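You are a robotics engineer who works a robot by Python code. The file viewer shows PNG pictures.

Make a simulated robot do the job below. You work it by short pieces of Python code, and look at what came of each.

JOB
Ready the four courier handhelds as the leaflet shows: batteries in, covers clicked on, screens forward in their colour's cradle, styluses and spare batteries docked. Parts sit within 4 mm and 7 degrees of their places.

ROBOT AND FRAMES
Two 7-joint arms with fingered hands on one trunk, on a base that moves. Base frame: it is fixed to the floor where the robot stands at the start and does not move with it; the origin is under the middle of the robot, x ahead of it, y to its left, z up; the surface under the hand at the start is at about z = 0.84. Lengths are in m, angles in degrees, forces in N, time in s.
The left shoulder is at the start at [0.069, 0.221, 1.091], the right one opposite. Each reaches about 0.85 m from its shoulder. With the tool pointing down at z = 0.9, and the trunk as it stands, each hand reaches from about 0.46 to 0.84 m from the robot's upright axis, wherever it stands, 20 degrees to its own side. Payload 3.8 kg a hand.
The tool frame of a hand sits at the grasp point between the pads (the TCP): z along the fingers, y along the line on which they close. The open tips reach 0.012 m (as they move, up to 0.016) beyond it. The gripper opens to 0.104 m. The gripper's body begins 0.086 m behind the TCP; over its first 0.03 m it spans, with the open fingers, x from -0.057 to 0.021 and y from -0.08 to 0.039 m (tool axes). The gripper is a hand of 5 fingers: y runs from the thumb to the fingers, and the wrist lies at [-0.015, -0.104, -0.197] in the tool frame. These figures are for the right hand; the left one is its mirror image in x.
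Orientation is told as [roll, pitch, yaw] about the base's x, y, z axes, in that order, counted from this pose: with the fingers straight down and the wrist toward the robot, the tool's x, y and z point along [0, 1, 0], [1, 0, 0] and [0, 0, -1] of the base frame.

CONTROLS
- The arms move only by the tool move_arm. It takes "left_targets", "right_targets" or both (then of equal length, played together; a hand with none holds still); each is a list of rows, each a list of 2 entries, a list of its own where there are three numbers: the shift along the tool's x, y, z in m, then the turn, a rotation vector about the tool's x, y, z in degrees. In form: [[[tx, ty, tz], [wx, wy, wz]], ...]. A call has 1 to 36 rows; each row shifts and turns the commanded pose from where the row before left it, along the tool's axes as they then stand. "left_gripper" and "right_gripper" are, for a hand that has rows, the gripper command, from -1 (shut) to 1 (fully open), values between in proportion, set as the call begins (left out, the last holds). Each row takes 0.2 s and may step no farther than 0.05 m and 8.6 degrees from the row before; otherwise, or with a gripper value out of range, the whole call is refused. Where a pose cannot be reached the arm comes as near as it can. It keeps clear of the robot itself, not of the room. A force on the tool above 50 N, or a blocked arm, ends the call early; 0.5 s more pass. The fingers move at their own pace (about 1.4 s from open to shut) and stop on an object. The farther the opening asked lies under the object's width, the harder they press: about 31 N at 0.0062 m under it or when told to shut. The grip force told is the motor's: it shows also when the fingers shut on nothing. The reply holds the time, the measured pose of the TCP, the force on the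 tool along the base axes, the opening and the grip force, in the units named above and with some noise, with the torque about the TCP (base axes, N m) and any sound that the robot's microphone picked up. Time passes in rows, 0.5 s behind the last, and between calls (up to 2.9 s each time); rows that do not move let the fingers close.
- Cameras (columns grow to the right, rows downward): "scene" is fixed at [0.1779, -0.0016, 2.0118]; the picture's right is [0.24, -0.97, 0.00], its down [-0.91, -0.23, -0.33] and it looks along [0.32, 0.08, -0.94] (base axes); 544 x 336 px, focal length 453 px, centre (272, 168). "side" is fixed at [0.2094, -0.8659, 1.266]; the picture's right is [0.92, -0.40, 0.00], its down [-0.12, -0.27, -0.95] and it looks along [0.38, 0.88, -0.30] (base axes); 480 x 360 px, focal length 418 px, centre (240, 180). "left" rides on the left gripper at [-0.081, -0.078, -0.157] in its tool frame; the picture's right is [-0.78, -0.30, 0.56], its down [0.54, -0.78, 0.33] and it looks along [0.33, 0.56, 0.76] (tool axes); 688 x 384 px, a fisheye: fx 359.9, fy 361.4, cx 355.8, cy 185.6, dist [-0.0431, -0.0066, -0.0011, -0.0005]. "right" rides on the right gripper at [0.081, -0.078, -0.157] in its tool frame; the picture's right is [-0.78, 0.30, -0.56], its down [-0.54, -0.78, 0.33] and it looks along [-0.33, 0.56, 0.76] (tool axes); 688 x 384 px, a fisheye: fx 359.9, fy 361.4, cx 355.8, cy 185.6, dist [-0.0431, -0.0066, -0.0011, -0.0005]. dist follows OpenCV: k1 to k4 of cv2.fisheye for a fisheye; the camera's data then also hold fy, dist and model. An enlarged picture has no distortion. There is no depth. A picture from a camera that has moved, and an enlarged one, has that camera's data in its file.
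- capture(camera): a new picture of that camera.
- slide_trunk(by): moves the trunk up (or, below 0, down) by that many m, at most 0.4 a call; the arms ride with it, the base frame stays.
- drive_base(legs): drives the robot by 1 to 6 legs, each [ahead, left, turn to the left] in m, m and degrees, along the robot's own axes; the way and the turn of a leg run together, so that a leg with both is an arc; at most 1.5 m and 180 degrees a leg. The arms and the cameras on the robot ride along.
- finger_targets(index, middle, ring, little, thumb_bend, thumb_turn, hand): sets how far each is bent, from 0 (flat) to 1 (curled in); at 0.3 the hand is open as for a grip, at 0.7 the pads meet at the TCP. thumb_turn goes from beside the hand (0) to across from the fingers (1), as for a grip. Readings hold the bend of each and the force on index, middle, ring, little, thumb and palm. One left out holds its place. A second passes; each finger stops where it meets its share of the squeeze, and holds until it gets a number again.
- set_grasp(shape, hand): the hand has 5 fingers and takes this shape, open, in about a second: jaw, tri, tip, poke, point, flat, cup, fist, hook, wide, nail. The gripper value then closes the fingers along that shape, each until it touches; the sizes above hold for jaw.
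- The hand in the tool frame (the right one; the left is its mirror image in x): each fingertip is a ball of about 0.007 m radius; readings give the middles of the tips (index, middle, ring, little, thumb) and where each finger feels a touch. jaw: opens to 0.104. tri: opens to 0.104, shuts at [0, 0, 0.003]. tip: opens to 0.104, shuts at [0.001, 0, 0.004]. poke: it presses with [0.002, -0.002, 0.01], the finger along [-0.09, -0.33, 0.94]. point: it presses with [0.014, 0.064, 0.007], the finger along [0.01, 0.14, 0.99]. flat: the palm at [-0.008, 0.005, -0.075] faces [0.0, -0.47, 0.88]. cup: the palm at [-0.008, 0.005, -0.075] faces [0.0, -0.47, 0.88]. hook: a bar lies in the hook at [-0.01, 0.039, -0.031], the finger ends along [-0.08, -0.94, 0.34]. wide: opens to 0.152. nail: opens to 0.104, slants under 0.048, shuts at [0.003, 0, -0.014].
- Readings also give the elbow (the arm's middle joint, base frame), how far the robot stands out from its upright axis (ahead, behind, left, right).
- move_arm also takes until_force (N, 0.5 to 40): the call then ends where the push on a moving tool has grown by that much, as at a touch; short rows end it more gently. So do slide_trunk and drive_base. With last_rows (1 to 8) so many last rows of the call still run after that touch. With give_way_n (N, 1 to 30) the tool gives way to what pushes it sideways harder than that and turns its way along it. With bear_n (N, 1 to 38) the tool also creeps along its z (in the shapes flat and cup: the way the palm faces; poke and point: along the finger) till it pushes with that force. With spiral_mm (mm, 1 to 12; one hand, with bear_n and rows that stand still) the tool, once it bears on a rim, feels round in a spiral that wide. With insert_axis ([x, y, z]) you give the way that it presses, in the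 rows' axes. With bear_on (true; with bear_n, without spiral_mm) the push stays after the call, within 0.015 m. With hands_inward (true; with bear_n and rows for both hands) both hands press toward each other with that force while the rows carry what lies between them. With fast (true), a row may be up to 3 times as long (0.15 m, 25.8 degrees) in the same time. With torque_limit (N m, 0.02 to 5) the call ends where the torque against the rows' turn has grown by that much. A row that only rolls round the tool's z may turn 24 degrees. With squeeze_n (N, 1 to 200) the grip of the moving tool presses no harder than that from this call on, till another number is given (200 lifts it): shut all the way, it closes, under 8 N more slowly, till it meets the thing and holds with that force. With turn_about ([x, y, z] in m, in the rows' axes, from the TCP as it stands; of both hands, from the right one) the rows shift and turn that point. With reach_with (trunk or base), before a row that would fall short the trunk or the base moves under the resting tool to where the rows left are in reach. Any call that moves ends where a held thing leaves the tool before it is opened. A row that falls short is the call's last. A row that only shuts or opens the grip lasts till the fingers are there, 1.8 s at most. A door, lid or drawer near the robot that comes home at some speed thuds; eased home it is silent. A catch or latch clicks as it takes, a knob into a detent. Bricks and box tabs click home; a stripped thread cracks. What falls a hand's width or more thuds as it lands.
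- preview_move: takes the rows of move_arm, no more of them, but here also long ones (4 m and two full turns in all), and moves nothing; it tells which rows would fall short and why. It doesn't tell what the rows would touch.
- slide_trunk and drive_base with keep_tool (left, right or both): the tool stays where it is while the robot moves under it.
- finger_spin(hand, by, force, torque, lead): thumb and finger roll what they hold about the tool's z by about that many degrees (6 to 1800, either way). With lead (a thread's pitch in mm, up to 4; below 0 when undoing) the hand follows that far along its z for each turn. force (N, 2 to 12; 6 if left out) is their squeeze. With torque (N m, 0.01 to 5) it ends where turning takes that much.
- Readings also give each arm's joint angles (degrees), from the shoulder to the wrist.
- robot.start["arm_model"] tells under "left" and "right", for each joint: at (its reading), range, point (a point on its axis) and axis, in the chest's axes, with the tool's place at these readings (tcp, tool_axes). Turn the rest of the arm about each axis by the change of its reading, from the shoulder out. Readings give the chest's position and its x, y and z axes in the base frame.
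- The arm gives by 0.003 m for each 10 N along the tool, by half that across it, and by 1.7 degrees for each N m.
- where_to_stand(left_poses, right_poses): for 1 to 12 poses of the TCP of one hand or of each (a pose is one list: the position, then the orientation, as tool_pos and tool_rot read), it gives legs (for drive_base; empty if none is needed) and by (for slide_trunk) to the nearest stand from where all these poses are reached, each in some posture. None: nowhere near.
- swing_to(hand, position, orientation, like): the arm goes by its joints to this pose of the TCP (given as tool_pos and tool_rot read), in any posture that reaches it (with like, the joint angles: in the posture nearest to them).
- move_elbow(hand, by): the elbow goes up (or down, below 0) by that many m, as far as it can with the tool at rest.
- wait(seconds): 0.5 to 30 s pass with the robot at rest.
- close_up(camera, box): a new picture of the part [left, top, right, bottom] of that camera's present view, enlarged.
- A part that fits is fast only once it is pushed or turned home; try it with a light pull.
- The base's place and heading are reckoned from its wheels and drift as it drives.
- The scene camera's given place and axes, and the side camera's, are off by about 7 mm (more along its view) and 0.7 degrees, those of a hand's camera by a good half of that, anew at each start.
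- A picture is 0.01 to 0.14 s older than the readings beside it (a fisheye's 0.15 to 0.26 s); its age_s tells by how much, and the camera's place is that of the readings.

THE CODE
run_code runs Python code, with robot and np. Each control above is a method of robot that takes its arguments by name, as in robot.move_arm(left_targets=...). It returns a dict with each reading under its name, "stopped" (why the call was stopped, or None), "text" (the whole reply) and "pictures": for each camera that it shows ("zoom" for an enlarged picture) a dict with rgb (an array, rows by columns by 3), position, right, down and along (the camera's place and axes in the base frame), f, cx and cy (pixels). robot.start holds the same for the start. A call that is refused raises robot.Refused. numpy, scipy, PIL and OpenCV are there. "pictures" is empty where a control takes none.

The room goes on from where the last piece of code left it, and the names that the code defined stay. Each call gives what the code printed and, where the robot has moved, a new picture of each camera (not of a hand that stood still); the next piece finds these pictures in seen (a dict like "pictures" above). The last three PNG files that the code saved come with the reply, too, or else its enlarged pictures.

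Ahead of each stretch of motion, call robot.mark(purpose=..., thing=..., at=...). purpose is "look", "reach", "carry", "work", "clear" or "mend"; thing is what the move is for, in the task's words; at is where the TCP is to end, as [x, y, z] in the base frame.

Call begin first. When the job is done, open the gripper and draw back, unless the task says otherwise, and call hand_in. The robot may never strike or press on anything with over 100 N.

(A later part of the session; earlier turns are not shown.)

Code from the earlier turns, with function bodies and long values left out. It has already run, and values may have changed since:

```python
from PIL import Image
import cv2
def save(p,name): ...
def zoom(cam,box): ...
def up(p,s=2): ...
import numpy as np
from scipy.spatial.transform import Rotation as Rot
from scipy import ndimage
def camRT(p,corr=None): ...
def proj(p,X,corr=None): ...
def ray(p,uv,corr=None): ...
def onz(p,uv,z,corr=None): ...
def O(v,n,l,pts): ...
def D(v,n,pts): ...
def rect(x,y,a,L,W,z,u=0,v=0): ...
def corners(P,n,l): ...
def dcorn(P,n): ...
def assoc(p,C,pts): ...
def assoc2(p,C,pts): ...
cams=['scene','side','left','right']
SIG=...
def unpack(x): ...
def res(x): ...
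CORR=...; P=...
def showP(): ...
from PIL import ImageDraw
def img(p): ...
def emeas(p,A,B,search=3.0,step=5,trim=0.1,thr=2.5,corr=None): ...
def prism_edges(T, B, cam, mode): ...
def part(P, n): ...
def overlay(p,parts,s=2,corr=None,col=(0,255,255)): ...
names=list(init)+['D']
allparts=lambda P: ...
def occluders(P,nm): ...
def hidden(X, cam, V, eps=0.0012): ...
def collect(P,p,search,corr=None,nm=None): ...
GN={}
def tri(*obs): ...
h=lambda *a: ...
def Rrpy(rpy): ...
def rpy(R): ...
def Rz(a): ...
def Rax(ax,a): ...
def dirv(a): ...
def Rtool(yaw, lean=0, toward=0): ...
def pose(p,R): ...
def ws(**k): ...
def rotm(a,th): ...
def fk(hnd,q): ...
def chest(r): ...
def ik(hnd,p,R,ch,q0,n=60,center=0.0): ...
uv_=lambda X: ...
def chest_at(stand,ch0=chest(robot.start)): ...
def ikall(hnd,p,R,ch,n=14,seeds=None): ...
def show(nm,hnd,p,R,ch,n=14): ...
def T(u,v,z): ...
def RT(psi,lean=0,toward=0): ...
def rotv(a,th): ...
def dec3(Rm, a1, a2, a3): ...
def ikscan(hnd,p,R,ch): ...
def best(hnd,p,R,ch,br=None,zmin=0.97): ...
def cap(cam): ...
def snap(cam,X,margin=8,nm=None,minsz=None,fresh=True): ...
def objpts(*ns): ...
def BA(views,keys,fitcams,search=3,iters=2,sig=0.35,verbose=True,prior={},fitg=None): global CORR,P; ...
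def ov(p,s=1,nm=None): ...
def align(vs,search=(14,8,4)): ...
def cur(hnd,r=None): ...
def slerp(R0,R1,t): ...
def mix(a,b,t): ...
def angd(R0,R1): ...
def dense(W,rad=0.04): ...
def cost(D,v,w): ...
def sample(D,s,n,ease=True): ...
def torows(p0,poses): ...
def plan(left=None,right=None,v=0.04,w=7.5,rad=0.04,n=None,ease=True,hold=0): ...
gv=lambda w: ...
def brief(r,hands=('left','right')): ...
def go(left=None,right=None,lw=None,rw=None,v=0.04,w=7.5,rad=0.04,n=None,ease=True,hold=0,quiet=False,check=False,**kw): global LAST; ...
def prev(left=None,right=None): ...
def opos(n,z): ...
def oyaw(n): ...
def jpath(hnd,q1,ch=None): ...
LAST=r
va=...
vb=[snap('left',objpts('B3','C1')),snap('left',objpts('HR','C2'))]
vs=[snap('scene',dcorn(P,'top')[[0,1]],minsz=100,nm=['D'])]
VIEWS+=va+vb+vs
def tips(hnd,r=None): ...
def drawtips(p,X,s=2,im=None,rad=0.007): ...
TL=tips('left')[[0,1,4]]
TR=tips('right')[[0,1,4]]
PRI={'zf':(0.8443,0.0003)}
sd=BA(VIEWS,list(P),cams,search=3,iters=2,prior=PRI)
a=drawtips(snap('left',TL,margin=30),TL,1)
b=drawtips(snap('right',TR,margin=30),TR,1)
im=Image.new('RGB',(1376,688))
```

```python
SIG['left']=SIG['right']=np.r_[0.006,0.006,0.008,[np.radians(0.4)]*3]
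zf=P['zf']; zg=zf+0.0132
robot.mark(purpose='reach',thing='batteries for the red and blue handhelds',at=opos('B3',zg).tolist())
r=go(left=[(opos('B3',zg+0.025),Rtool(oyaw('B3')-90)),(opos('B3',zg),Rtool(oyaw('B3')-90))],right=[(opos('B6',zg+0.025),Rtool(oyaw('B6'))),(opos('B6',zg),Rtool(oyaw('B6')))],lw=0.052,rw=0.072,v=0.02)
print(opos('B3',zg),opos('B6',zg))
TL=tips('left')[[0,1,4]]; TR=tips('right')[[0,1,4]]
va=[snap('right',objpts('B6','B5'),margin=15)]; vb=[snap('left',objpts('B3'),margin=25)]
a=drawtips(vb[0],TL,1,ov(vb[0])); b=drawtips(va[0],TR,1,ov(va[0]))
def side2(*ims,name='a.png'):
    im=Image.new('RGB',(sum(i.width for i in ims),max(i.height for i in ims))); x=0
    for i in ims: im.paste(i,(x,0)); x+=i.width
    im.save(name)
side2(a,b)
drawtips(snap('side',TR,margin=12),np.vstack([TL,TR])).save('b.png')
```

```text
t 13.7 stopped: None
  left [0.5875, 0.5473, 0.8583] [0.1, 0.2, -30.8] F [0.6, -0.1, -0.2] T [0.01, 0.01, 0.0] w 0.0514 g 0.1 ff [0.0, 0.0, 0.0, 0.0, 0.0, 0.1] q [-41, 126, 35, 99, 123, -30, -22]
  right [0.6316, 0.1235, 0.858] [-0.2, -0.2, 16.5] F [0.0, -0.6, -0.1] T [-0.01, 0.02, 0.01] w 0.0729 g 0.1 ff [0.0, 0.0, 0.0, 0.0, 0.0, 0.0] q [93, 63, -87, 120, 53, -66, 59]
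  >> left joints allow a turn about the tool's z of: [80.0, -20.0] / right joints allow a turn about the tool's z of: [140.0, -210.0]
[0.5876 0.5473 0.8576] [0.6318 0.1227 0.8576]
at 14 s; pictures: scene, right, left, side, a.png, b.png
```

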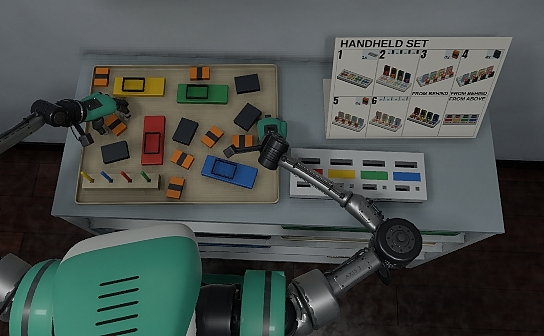

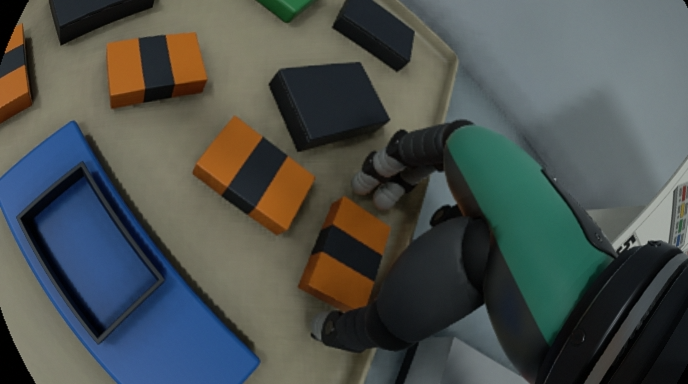

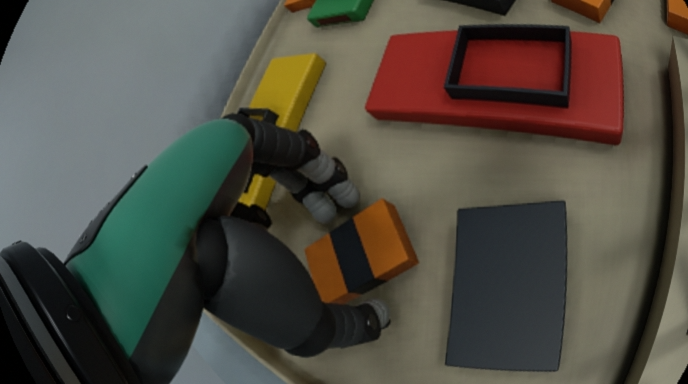

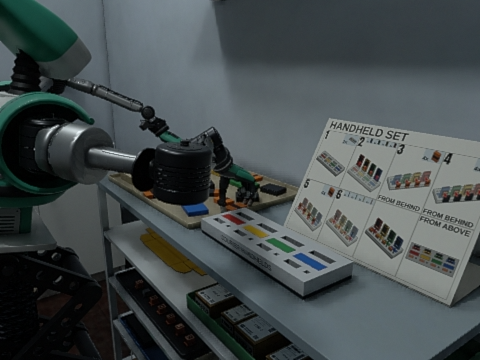

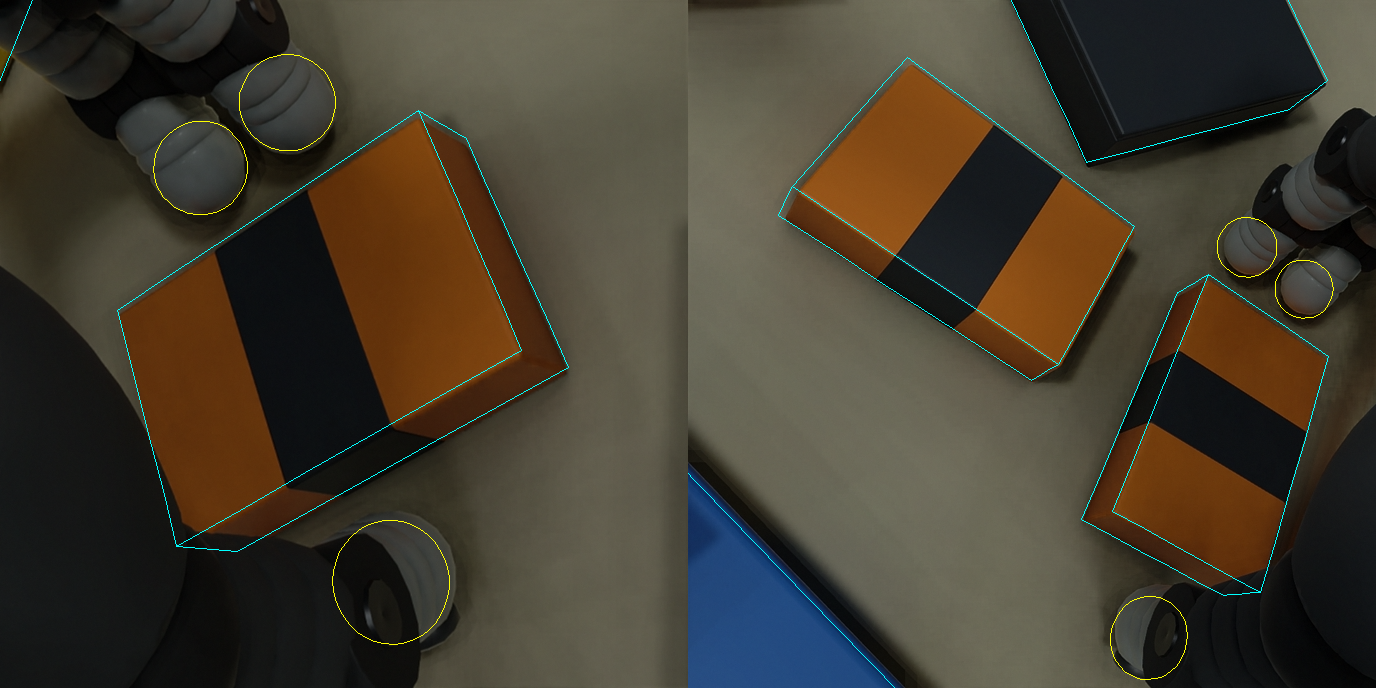

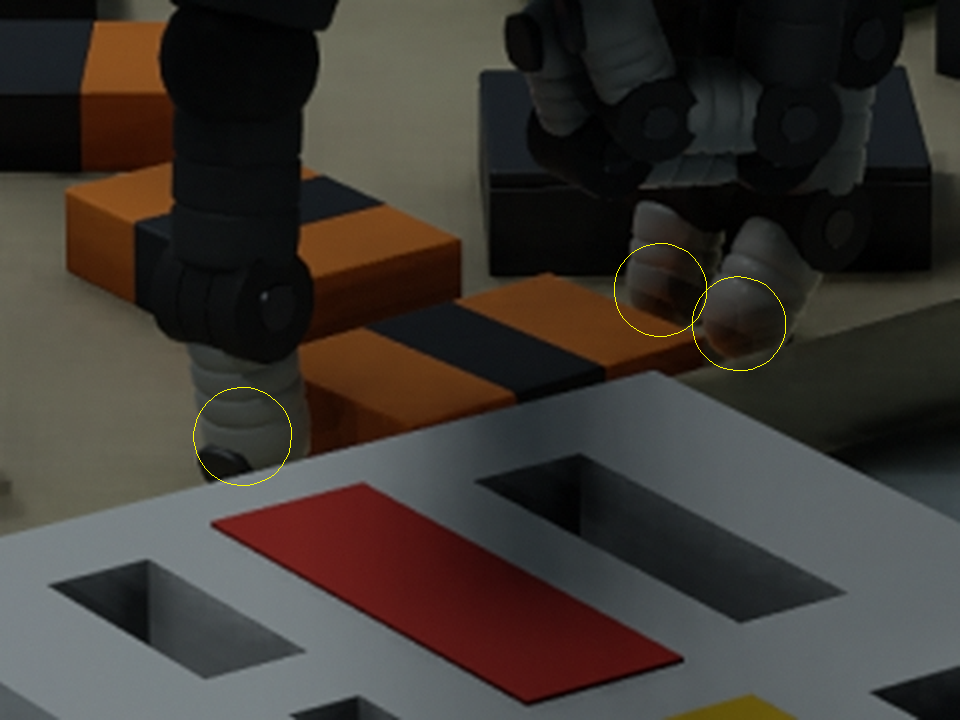

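```python
va=[snap('right',objpts('B6','B5','C3'),margin=10),snap('right',objpts('HB'),margin=5)]; vb=[snap('left',objpts('B3','C1'),margin=10),snap('left',objpts('HR'),margin=5)]
print(va[0]['position'],cur('right')[0]+cur('right')[1]@[0.081,-0.078,-0.157])
align(va,(12,6,3)); align(vb,(12,6,3)); VIEWS+=va+vb
Z0=[[[0,0,0],[0,0,0]]]
def grip(hands,w=0.0,**kw):
    global LAST
    a={}
    for hnd in hands: a[hnd+'_targets']=Z0; a[hnd+'_gripper']=gv(w if np.isscalar(w) else w[hnd])
    r=robot.move_arm(**a,**kw); LAST=r; brief(r,hands); return r
robot.mark(purpose='reach',thing='batteries for the red and blue handhelds',at=opos('B3',zg).tolist())
r=grip(['left','right'],0,squeeze_n=10)
print(r['left_fingertips'],r['right_fingertips'])
pr=prev(left=[(opos('B3',0.90),Rtool(oyaw('B3')-90)),(opos('HR',0.90),Rtool(oyaw('HR')-270)),(opos('HR',0.88),Rtool(oyaw('HR')-270))],right=[(opos('B6',0.90),Rtool(oyaw('B6'))),(opos('HB',0.90),Rtool(oyaw('HB'))),(opos('HB',0.88),Rtool(oyaw('HB')))])
```

```text
[0.5345 0.1787 1.0139] [0.5331 0.1794 1.0144]
it 2 n 1089 median px 0.232 inl 0.91
('right', 13.7) [ 0.2562 -0.8795 -2.3734] [-0.0187 -0.0006 -0.129 ]
it 2 n 990 median px 0.157 inl 0.86
('left', 13.7) [-0.4281 -0.4021 -0.6836] [ 0.1224  0.1058 -0.0437]
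t 15.6 stopped: None
  left [0.5871, 0.5473, 0.8587] [0.1, 0.1, -30.7] F [0.5, 0.1, 0.1] T [0.0, 0.0, 0.04] w 0.0313 g 9.6 ff [4.5, 4.8, 0.0, 0.0, 9.4, 0.0] q [-41, 126, 35, 99, 123, -30, -22]
  right [0.6324, 0.124, 0.8581] [-0.3, -0.2, 16.5] F [1.0, -0.7, 0.0] T [0.02, -0.02, -0.01] w 0.0504 g 10.0 ff [4.7, 5.3, 0.1, 0.1, 10.0, 0.0] q [93, 63, -87, 120, 53, -66, 60]
  >> left joints allow a turn about the tool's z of: [80.0, -20.0] / right joints allow a turn about the tool's z of: [140.0, -210.0]
[[-0.0085, 0.0216, 0.0049], [0.0084, 0.0224, 0.0042], [0.0246, -0.0064, -0.0618], [0.0349, -0.008, -0.0683], [-0.0001, -0.024, 0.0026]] [[0.0078, 0.0304, 0.0045], [-0.0072, 0.0309, 0.0045], [-0.0251, -0.0072, -0.0603], [-0.0357, -0.0066, -0.0668], [0.0017, -0.0352, 0.003]]
every row is in reach
left fingertips at the last pose, as now bent (base frame): [[0.553, 0.403, 0.875], [0.569, 0.408, 0.875], [0.577, 0.44, 0.941], [0.588, 0.443, 0.947], [0.55, 0.45, 0.876]]
right fingertips at the last pose, as now bent (base frame): [[0.523, 0.245, 0.877], [0.539, 0.244, 0.877], [0.555, 0.205, 0.941], [0.566, 0.204, 0.947], [0.527, 0.178, 0.877]]
at 16 s; pictures: scene, right, left, side, 120_zoom.png, 122_zoom.png, 124_zoom.png
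```

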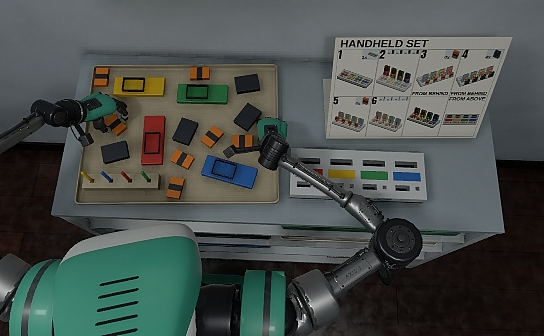

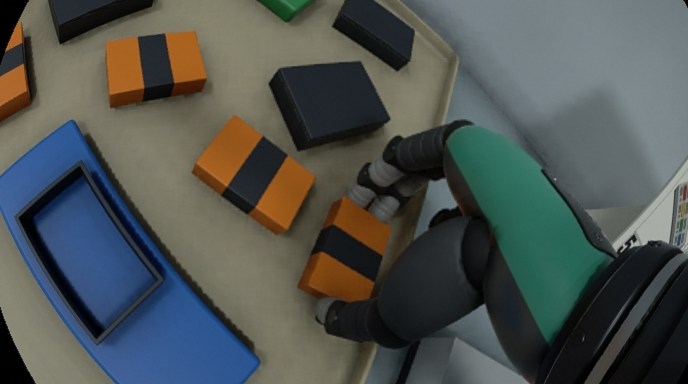

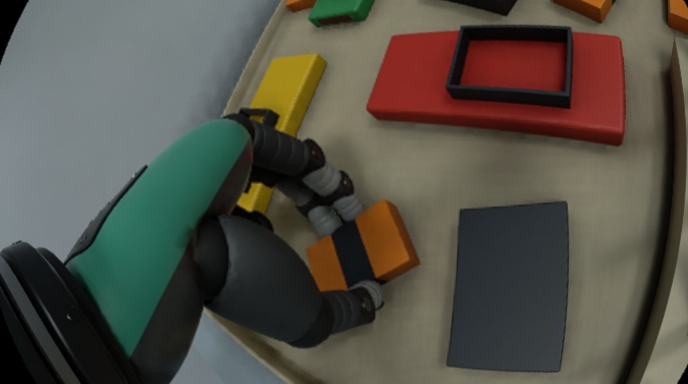

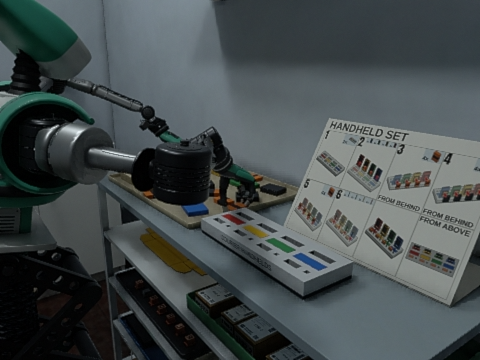

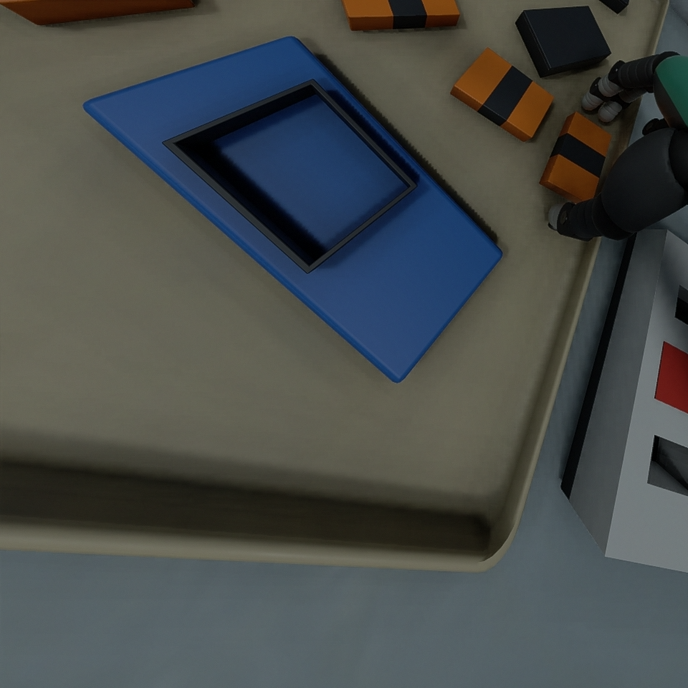

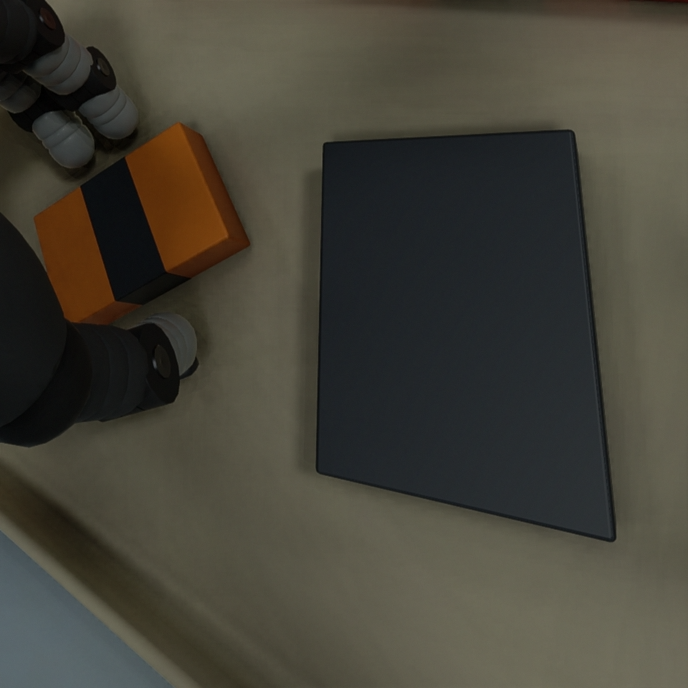

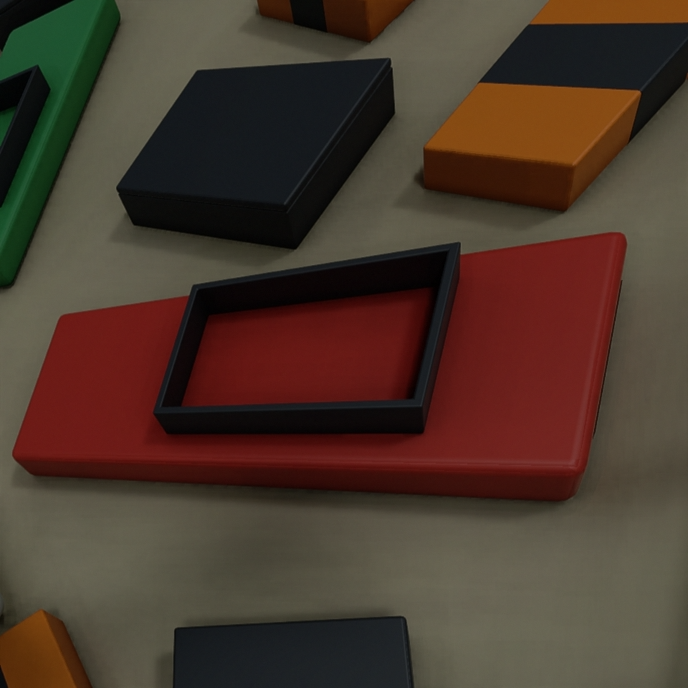

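```python
for n in ('B3','B6'): names.remove(n)
zk=zf+P['HH']+P['KH']
robot.mark(purpose='carry',thing='batteries into the red and blue handhelds',at=opos('HR',zk+0.0095).tolist())
RL=Rtool(oyaw('HR')-270); RR=Rtool(oyaw('HB'))
r=go(left=[(opos('B3',0.908),Rtool(oyaw('B3')-90)),(opos('HR',0.908),RL),(opos('HR',zk+0.019),RL)],right=[(opos('B6',0.908),Rtool(oyaw('B6'))),(opos('HB',0.908),RR),(opos('HB',zk+0.019),RR)],rad=0.025,v=0.03)
c=robot.capture(camera='left'); print(c.keys(),c['text'])
```

```text
t 18.7 stopped: None
  left [0.5565, 0.4269, 0.8894] [0.1, 0.1, -75.2] F [-1.2, -0.8, -0.4] T [-0.01, -0.01, -0.03] w 0.0307 g 9.8 ff [4.5, 4.7, 0.0, 0.1, 9.3, 0.0] q [-52, 132, 56, 97, 138, -51, -61]
  right [0.529, 0.214, 0.8915] [0.4, -0.2, 87.5] F [-0.4, -0.1, -1.0] T [0.03, -0.04, 0.02] w 0.0497 g 9.8 ff [4.9, 5.2, 0.0, 0.1, 9.9, 0.1] q [95, 58, -82, 118, 99, -58, -19]
  >> left joints allow a turn about the tool's z of: [50.0, -40.0] / right joints allow a turn about the tool's z of: [170.0, -170.0]
dict_keys(['stopped', 'text', 'taken', 'pictures']) taken
at 19 s; pictures: scene, right, left, side
```

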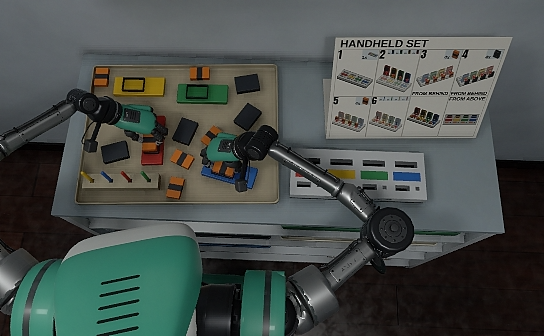

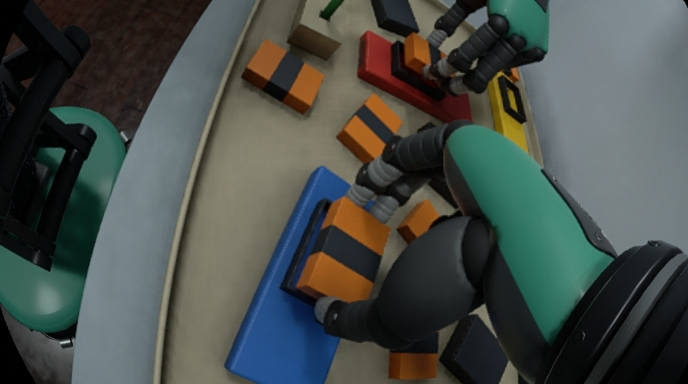

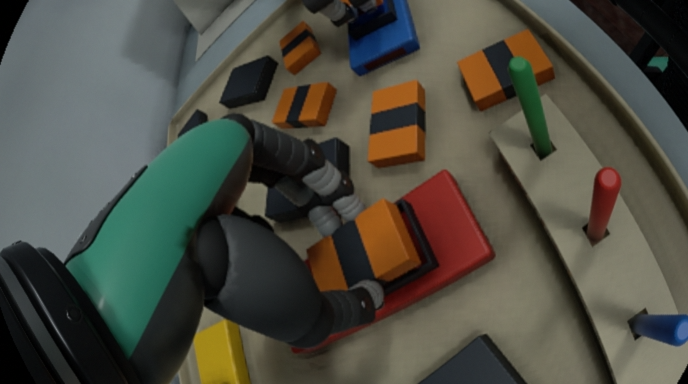

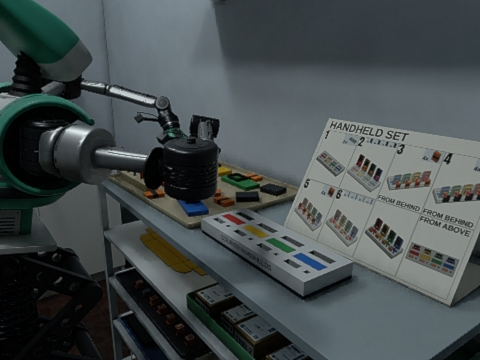

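```python
FREE={}
_part0=part
def boxl(L,W,z0,z1,u=0): return np.vstack([rect(0,0,0,L,W,z1,u=u),rect(0,0,0,L,W,z0,u=u)])
def fpose(n,Q=None):
    Q=Q or P; return np.array([Q[n+'x'],Q[n+'y'],Q[n+'z']]),Rot.from_rotvec([Q[n+'pa'],Q[n+'qa'],Q[n+'a']]).as_matrix()@FREE[n]
def setfree(n,p,R):
    FREE[n]=R; P.update({n+'x':p[0],n+'y':p[1],n+'z':p[2],n+'pa':0.,n+'qa':0.,n+'a':0.})
def localparts(P,k):
    if k=='B': return [(boxl(P['BL'],P['BW'],-P['BH']/2,P['BH']/2),'all'),(boxl(0.0166,P['BW']+2e-4,-P['BH']/2-1e-4,P['BH']/2+1e-4),'band')]
    if k=='C': return [(boxl(P['CL'],P['CW'],-P['CH']/2,P['CH']/2),'sil')]
    if k=='H':  # origin: middle of the body; x to the top end, z out of the back
        return [(boxl(P['HL'],P['HW'],-P['HH']/2+0.001,P['HH']/2-0.001),'sil'),(boxl(P['CL'],P['CW'],P.get('Cz0',0.008),P.get('Cz0',0.008)+P['CH'],u=P['Ho']),'sil')]
def part(P,n):
    if n[0]!='f': return _part0(P,n)
    p,R=fpose(n,P); return [(V@R.T+p,m) for V,m in localparts(P,n[1])]
_pe=prism_edges
def prism_edges(T,B,cam,mode):
    if mode!='band': return _pe(T,B,cam,mode)
    V=np.vstack([T,B]); c=V.mean(0); E=[]
    for face,es in(((0,1,2,3),[(0,3),(1,2)]),((4,5,6,7),[(4,7),(5,6)]),((0,1,4,5),[(0,4),(1,5)]),((2,3,6,7),[(2,6),(3,7)])):
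        m=V[list(face)].mean(0); v=cam-m
        if np.dot(v,m-c)/np.linalg.norm(v)/np.linalg.norm(m-c)>0.15: E+=es
    return E
def occluders(P,nm): return [(n,V) for n in nm if n!='D' for V,mode in part(P,n) if mode not in('inner','band')]
def fkeys(n): return [n+k for k in('x','y','z','pa','qa','a')]
def fitfree(n,views,search=(14,8,4,3),prior={},verbose=True):
    sv=[(p,p['names']) for p in views]
    global collect
    c0=collect
    def c1(P,p,search,corr=None,nm=None): return c0(P,p,search,corr,nm=[n])
    collect=c1
    try: sd=BA(views,fkeys(n),[],search=search,iters=len(search),fitg=False,prior=prior,verbose=verbose)
    finally: collect=c0
    return fpose(n)
def intool(hnd,pose,r=None):
    p,R=cur(hnd,r); return R.T@(pose[0]-p),R.T@pose[1]
def fromtool(hnd,rel,r=None):
    p,R=cur(hnd,r); return p+R@rel[0],R@rel[1]
def toolfor(target,rel):
    R=target[1]@rel[1].T; return target[0]-R@rel[0],R
def perr(a,b):
    return (a[0]-b[0])*1000,np.degrees(Rot.from_matrix(a[1]@b[1].T).as_rotvec())
def static_align(vs,hide):
    global collect
    c0=collect
    def c1(P,p,search,corr=None,nm=None): return c0(P,p,search,corr,nm=[m for m in p['names'] if m not in hide])
    collect=c1
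    try: align(vs,(10,5,3))
    finally: collect=c0
setfree('fB3',cur('left')[0]-[0,0,0.0077],Rz(oyaw('HR'))); setfree('fB6',cur('right')[0]-[0,0,0.0072],Rz(oyaw('HB')))
nm=names+['fB3','fB6']
vl=[snap('left',objpts('fB3'),margin=45,nm=nm),snap('left',objpts('B7','B4','B8'),nm=nm)]
vr=[snap('right',objpts('fB6'),margin=45,nm=nm),snap('right',objpts('B7','B8','HR'),nm=nm)]
static_align(vl,['fB3','fB6']); static_align(vr,['fB3','fB6'])
vs3=[snap('side',objpts('fB3'),nm=nm,minsz=60),snap('scene',objpts('fB3'),nm=nm,minsz=56)]
vs6=[snap('side',objpts('fB6'),nm=nm,minsz=60),snap('scene',objpts('fB6'),nm=nm,minsz=56)]
for n,H,vv in(('fB3','HR',vl[:1]),('fB6','HB',vr[:1])):
    ps=fitfree(n,vv); print(n,perr(ps,(opos(H,zk+P['BH']/2),Rz(oyaw(H)))))
side2(ov(vl[0]),ov(vr[0])); side2(ov(vs3[0]),ov(vs3[1]),ov(vs6[1]),name='b.png'); side2(ov(vl[1]),ov(vr[1]),name='c.png')
```

```text
it 2 n 519 median px 0.758 inl 0.47
('left', 18.7) [2.1376 7.3031 3.9673] [ 1.9492 -0.5058 -1.242 ]
it 2 n 826 median px 0.188 inl 0.82
('right', 18.7) [ 1.908  -2.0506 -0.8844] [-0.1293 -0.0749 -0.1702]
it 3 n 31 median px 0.974 inl 0.42
fB3 (array([ 5.4214, -2.591 , -3.0992]), array([-20.0475, -15.164 ,  -4.4867]))
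it 3 n 208 median px 0.335 inl 0.76
fB6 (array([-0.6172, -3.0609,  8.0062]), array([-0.4855,  1.2258, -0.3769]))
at 19 s; pictures: a.png, b.png, c.png
```

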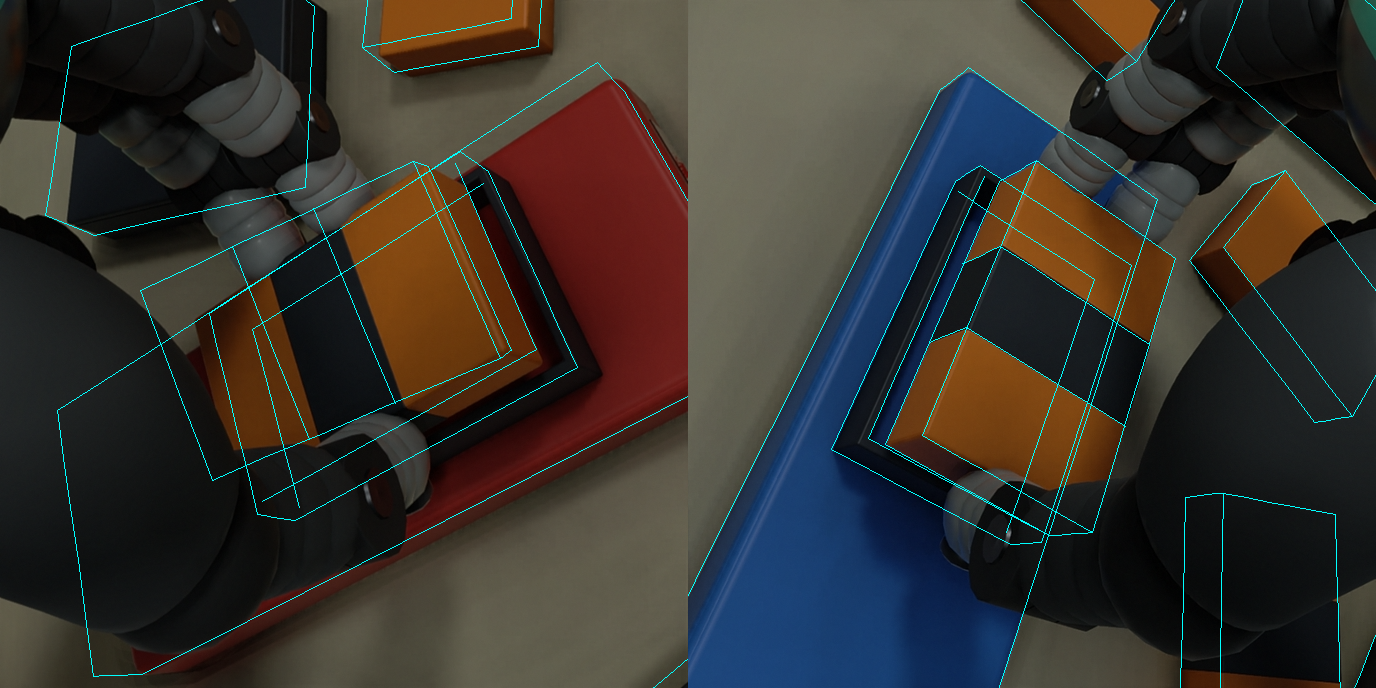

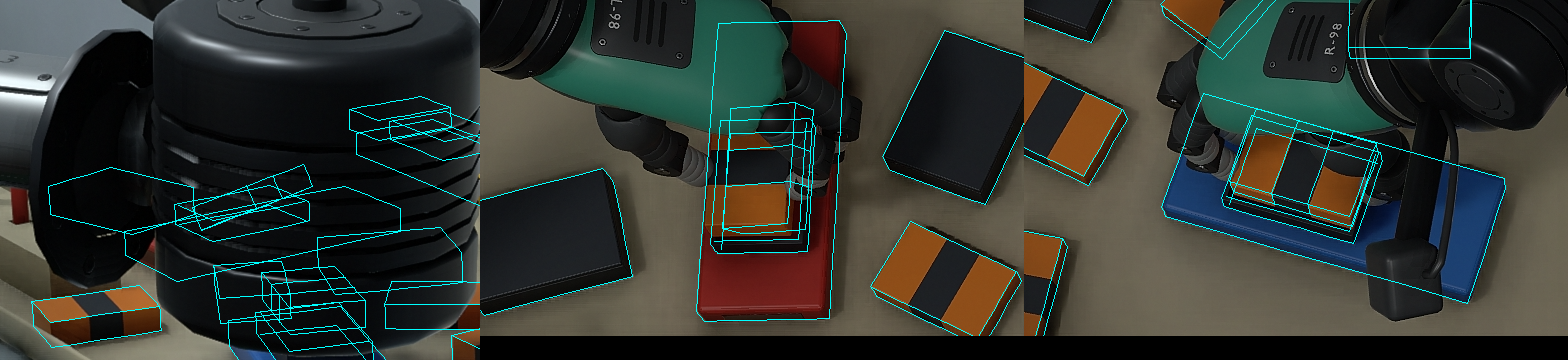

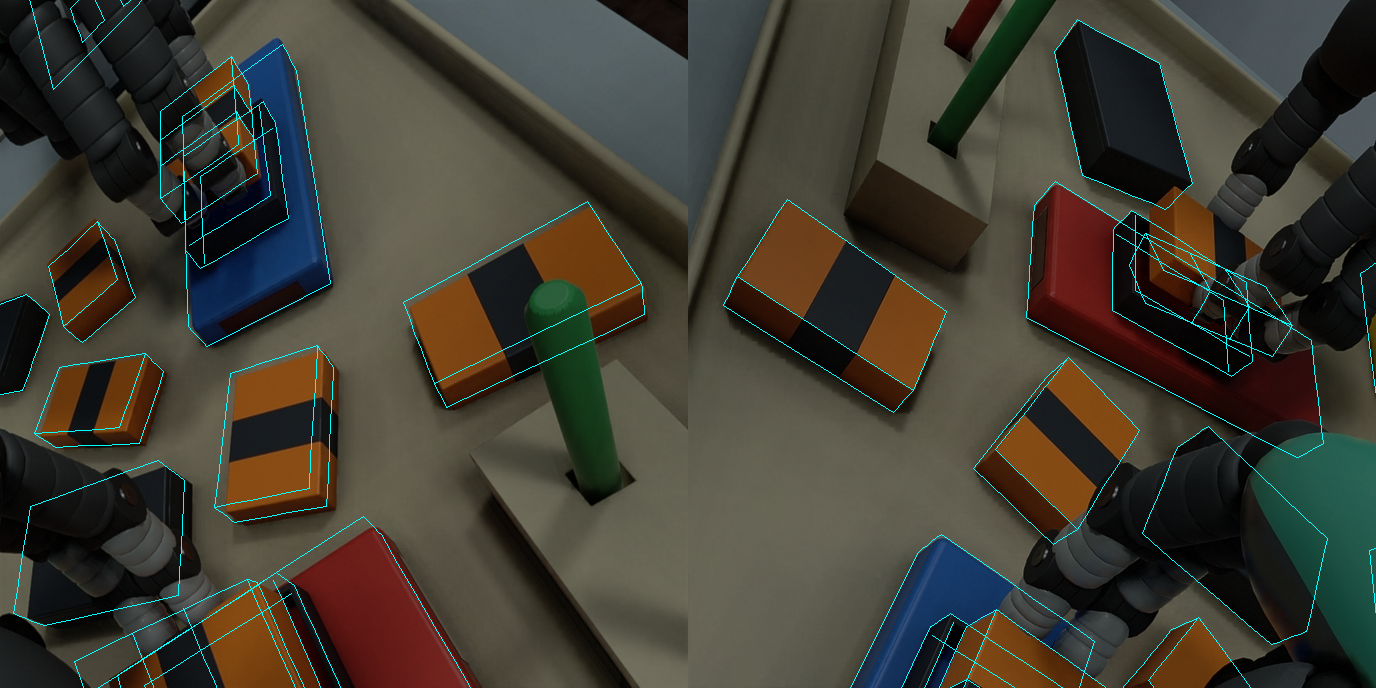

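```python
CHR={'orange':(0.60,0.31,0.09),'R':(0.68,0.165,0.155),'Y':(0.52,0.42,0.06),'G':(0.16,0.55,0.29),'B':(0.11,0.28,0.61)}
def memb(p,k):
    d=p.setdefault('_m',{})
    if k not in d:
        a=cv2.GaussianBlur(np.asarray(p['rgb']).astype(np.float32),(0,0),0.8); s=a.sum(2)+1e-3; c=a/s[...,None]
        if k=='black': m=np.clip((62-a.max(2))/14,0,1)*np.clip((22-(a.max(2)-a.min(2)))/8,0,1)*np.clip((a[...,2]-a[...,0]+7)/4,0,1)
        elif k=='bat': m=np.maximum(memb(p,'orange'),memb(p,'black'))
        else: m=np.clip((0.19-np.linalg.norm(c-np.array(CHR[k]),axis=2))/0.08,0,1)*np.clip((s-30)/15,0,1)
        d[k]=m
    return d[k]
def emeas(p,A,B,search=3.0,step=5,trim=0.1,thr=2.5,corr=None,col=None,ctr=None,inv=False):
    a,b=proj(p,np.array([A,B]),corr); Lp=np.linalg.norm(b-a)
    if not np.isfinite(Lp) or Lp<6 or Lp>4000: return None
    n=max(2,min(30,int(Lp*(1-2*trim)/step))); t=np.linspace(trim,1-trim,n)
    X=A+t[:,None]*(B-A); uv=proj(p,X,corr); d=proj(p,X+1e-3*(B-A),corr)-uv; d/=np.linalg.norm(d,axis=1)[:,None]; nn=np.c_[-d[:,1],d[:,0]]
    if ctr is not None:
        din=proj(p,X+0.01*(ctr-X),corr)-uv; nn=nn*np.where((din*nn).sum(1)>0,-1,1)[:,None]*(-1 if inv else 1)
    I=img(p); H,W=I.shape[:2]
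    ok=(uv[:,0]>5)&(uv[:,0]<W-6)&(uv[:,1]>5)&(uv[:,1]<H-6)
    if ok.sum()<1: return None
    t,uv,d,nn=t[ok],uv[ok],d[ok],nn[ok]
    ds=0.25 if search<=5 else 0.5; k=int(1/ds); e=3
    s=np.arange(-search-e,search+e+0.01,ds); w=np.array([-2,-1,0,1,2.])
    G=uv[:,None,None,:]+s[None,:,None,None]*nn[:,None,None,:]+w[None,None,:,None]*d[:,None,None,:]-0.5
    pr=np.stack([ndimage.map_coordinates(I[...,c],[G[...,1],G[...,0]],order=1,mode='nearest') for c in range(3)],-1).mean(2)
    m=e*k; N=len(s); sc=s[m:N-m]
    g=np.linalg.norm(pr[:,m+k:N-m+k]-pr[:,m-k:N-m-k],axis=2)/2; g=ndimage.gaussian_filter1d(g,0.25/ds,axis=1)
    wt=np.ones_like(g)
    if col is not None:
        mm=ndimage.map_coordinates(memb(p,col),[G[:,:,2,1],G[:,:,2,0]],order=1,mode='nearest'); wt=mm[:,:N-2*m]*(1-0.9*mm[:,2*m:])
    r=np.arange(len(g)); i=np.argmax(np.minimum(g,12+0.2*g)*wt*(1-0.3*(sc/search)**2),axis=1); w0=wt[r,i]
    for _ in range(8):
        ip=np.minimum(i+1,len(sc)-1); im_=np.maximum(i-1,0); i=np.where(g[r,ip]>g[r,i],ip,np.where(g[r,im_]>g[r,i],im_,i))
    ok=(i>0)&(i<len(sc)-1)&(g[r,i]>thr)&(w0>0.3)
    if ok.sum()<1: return None
    r=r[ok]; i=i[ok]; y0,y1,y2=g[r,i-1],g[r,i],g[r,i+1]
    off=sc[i]+ds*0.5*(y0-y2)/np.minimum(y0-2*y1+y2,-1e-6)
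    return t[ok],uv[ok]+off[:,None]*nn[ok],nn[ok]
def capsules(hnd,r=None):
    r=r or LAST; p,R=cur(hnd,r); ft=np.array(r[hnd+'_fingertips']); sx=1 if hnd=='right' else -1; C=[]
    for i,x in((0,0.012),(1,-0.008)):
        b=np.array([sx*x,0.022,-0.088]); tp=ft[i]; mid=(b+tp)/2; L=np.linalg.norm(tp-b); nrm=np.cross(tp-b,[1,0,0]); nrm/=np.linalg.norm(nrm); nrm*=np.sign(nrm[1]); hb=0.5*np.sqrt(max(0.104**2-L**2,1e-5))*0.75
        k1=b+(tp-b)*0.45+nrm*hb; k2=b+(tp-b)*0.78+nrm*hb*0.75
        C+=[(b,k1,0.0125),(k1,k2,0.0115),(k2,tp,0.0095)]
    b=np.array([sx*0.0,-0.045,-0.095]); tp=ft[4]; k1=b+(tp-b)*0.4+[0,-0.008,0]; k2=b+(tp-b)*0.75+[0,-0.008,0]
    C+=[(b,k1,0.022),(k1,k2,0.013),(k2,tp,0.0105)]
    C+=[(np.array([sx*x,0.012,-0.105]),np.array([sx*x,-0.05,-0.14]),0.028) for x in(-0.002,-0.033)]+[(np.array([-sx*0.015,-0.05,-0.14]),np.array([-sx*0.015,-0.104,-0.197]),0.04),(np.array([-sx*0.035,0.015,-0.055]),np.array([-sx*0.035,0.0,-0.07]),0.024)]
    return [(p+R@a,p+R@b,rr) for a,b,rr in C]
def capshide(X,cam,caps):
    out=np.zeros(len(X),bool); d=X-cam; L=np.linalg.norm(d,axis=1); d=d/L[:,None]
    for a,b,rr in caps:
        Cc=a+np.linspace(0,1,6)[:,None]*(b-a)-cam; tt=d@Cc.T; dd=(Cc**2).sum(1)[None]-tt**2
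        out|=((dd<rr*rr)&(tt>0)&(tt<L[:,None]+0.003)).any(1)
    return out
def partcol(n,pi):
    k=n[1] if n[0]=='f' else n[0]
    if k=='B': return 'bat' if pi==0 else None
    if k=='C': return 'black'
    if k=='H': return (n[2] if pi==0 else 'black') if n[0]=='f' else ('black' if pi<2 else n[1])
    if k=='D': return 'RYGB'[pi-5] if 5<=pi<9 else None
ONLY=[None]
def collect(P,p,search,corr=None,nm=None):
    Rc,cam=camRT(p,corr); M=[]; occ=occluders(P,p['names']); H,W=p['rgb'].shape[:2]
    for n in (nm or p['names']):
        for pi,(V,mode) in enumerate(part(P,n)):
            if ((V-cam)@Rc[:,2]).min()<0.02: continue
            q=proj(p,V,corr)
            if q[:,0].max()<0 or q[:,1].max()<0 or q[:,0].min()>W or q[:,1].min()>H: continue
            sil=set(_pe(V[:4],V[4:],cam,'sil')); col=partcol(n,pi)
            for i,j in prism_edges(V[:4],V[4:],cam,mode):
                kw=dict(col=col,ctr=V.mean(0)) if col else {}
                if mode=='all' and (i,j) not in sil:
                    if search>5: continue
                    kw={}
                if mode=='top' and col: kw=dict(col=col,ctr=V[:4].mean(0))
                if mode=='inner': kw=dict(col='black',ctr=V[:4].mean(0) if i<4 else V[4:].mean(0),inv=True)
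                if mode=='band': kw=dict(col='orange',ctr=(V[i]+V[j])/2+(np.dot(V[i]-V.mean(0),V[1]-V[0]))*(V[1]-V[0])/np.sum((V[1]-V[0])**2)*2)
                m=emeas(p,V[i],V[j],search,corr=corr,trim=0.2 if mode=='inner' else 0.1,**kw)
                if m is None: continue
                t,uv,nn=m; X=V[i]+t[:,None]*(V[j]-V[i]); ok=np.ones(len(t),bool)
                for on,OV in occ:
                    if on==n and (mode in('inner','band') or np.allclose(OV,V)): continue
                    ok&=~hidden(X,cam,OV,-0.001 if on!=n else 0.0012)
                if p.get('caps') and ok.any(): ok&=~capshide(X,cam,p['caps'])
                if ok.sum()<1: continue
                M.append((n,pi,i,j,t[ok],uv[ok],nn[ok]))
    return M
_snap=snap
def snap(*a,**k):
    p=_snap(*a,**k); p['caps']=capsules('left')+capsules('right'); return p
def wide(cam,nm=None):
    p=dict(cap(cam)); p['names']=list(nm or names); p['grp']=(cam,float(LAST['clock'])); p['caps']=capsules('left')+capsules('right'); return p
def ovm(p,s=1,search=3):
    im=ov(p,s); d=ImageDraw.Draw(im); c=CORR if p.get('grp') not in GN else {p['cam']:CORR[p['cam']]+GN[p['grp']]}
    for m in collect(P,p,search,c):
        for u in m[5]*s: d.ellipse([u[0]-2,u[1]-2,u[0]+1,u[1]+1],fill=(255,0,255))
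    return im
for p in vl+vr+vs3+vs6: p['caps']=capsules('left')+capsules('right')
GN.pop(('left',18.7))
setfree('fB3',cur('left')[0]-[0,0,0.0077],Rz(oyaw('HR')))
wl=wide('left',nm); static_align([wl],['fB3','fB6']); static_align(vl,['fB3','fB6']); static_align(vr,['fB3','fB6'])
for n,H,vv in(('fB3','HR',vl[:1]),('fB6','HB',vr[:1])):
    ps=fitfree(n,vv,search=(30,16,8,3)); print(n,perr(ps,(opos(H,zk+P['BH']/2),Rz(oyaw(H)))))
side2(ovm(vl[0]),ovm(vr[0])); side2(ovm(vs3[1]),ovm(vs6[1]),name='b.png'); side2(ovm(vl[1]),ovm(vr[1]),name='c.png')
```

```text
it 2 n 325 median px 0.273 inl 0.94
('left', 18.7) [-3.9616 -2.1962 -0.1124] [-0.0051  0.0408  0.1664]
it 2 n 701 median px 0.221 inl 0.86
('left', 18.7) [-4.2915 -1.8596  0.0089] [0.1056 0.0741 0.137 ]
it 2 n 593 median px 0.181 inl 0.88
('right', 18.7) [ 1.8747 -2.0356 -0.8674] [-0.1247 -0.0679 -0.1856]
it 3 n 178 median px 0.350 inl 0.71
fB3 (array([0.3241, 1.5985, 4.8239]), array([ 1.4091,  1.3538, -0.0618]))
it 3 n 177 median px 0.249 inl 0.76
fB6 (array([-0.7919, -3.2847,  8.4154]), array([-0.7   ,  1.2782, -0.3241]))
at 19 s; pictures: a.png, b.png, c.png
```

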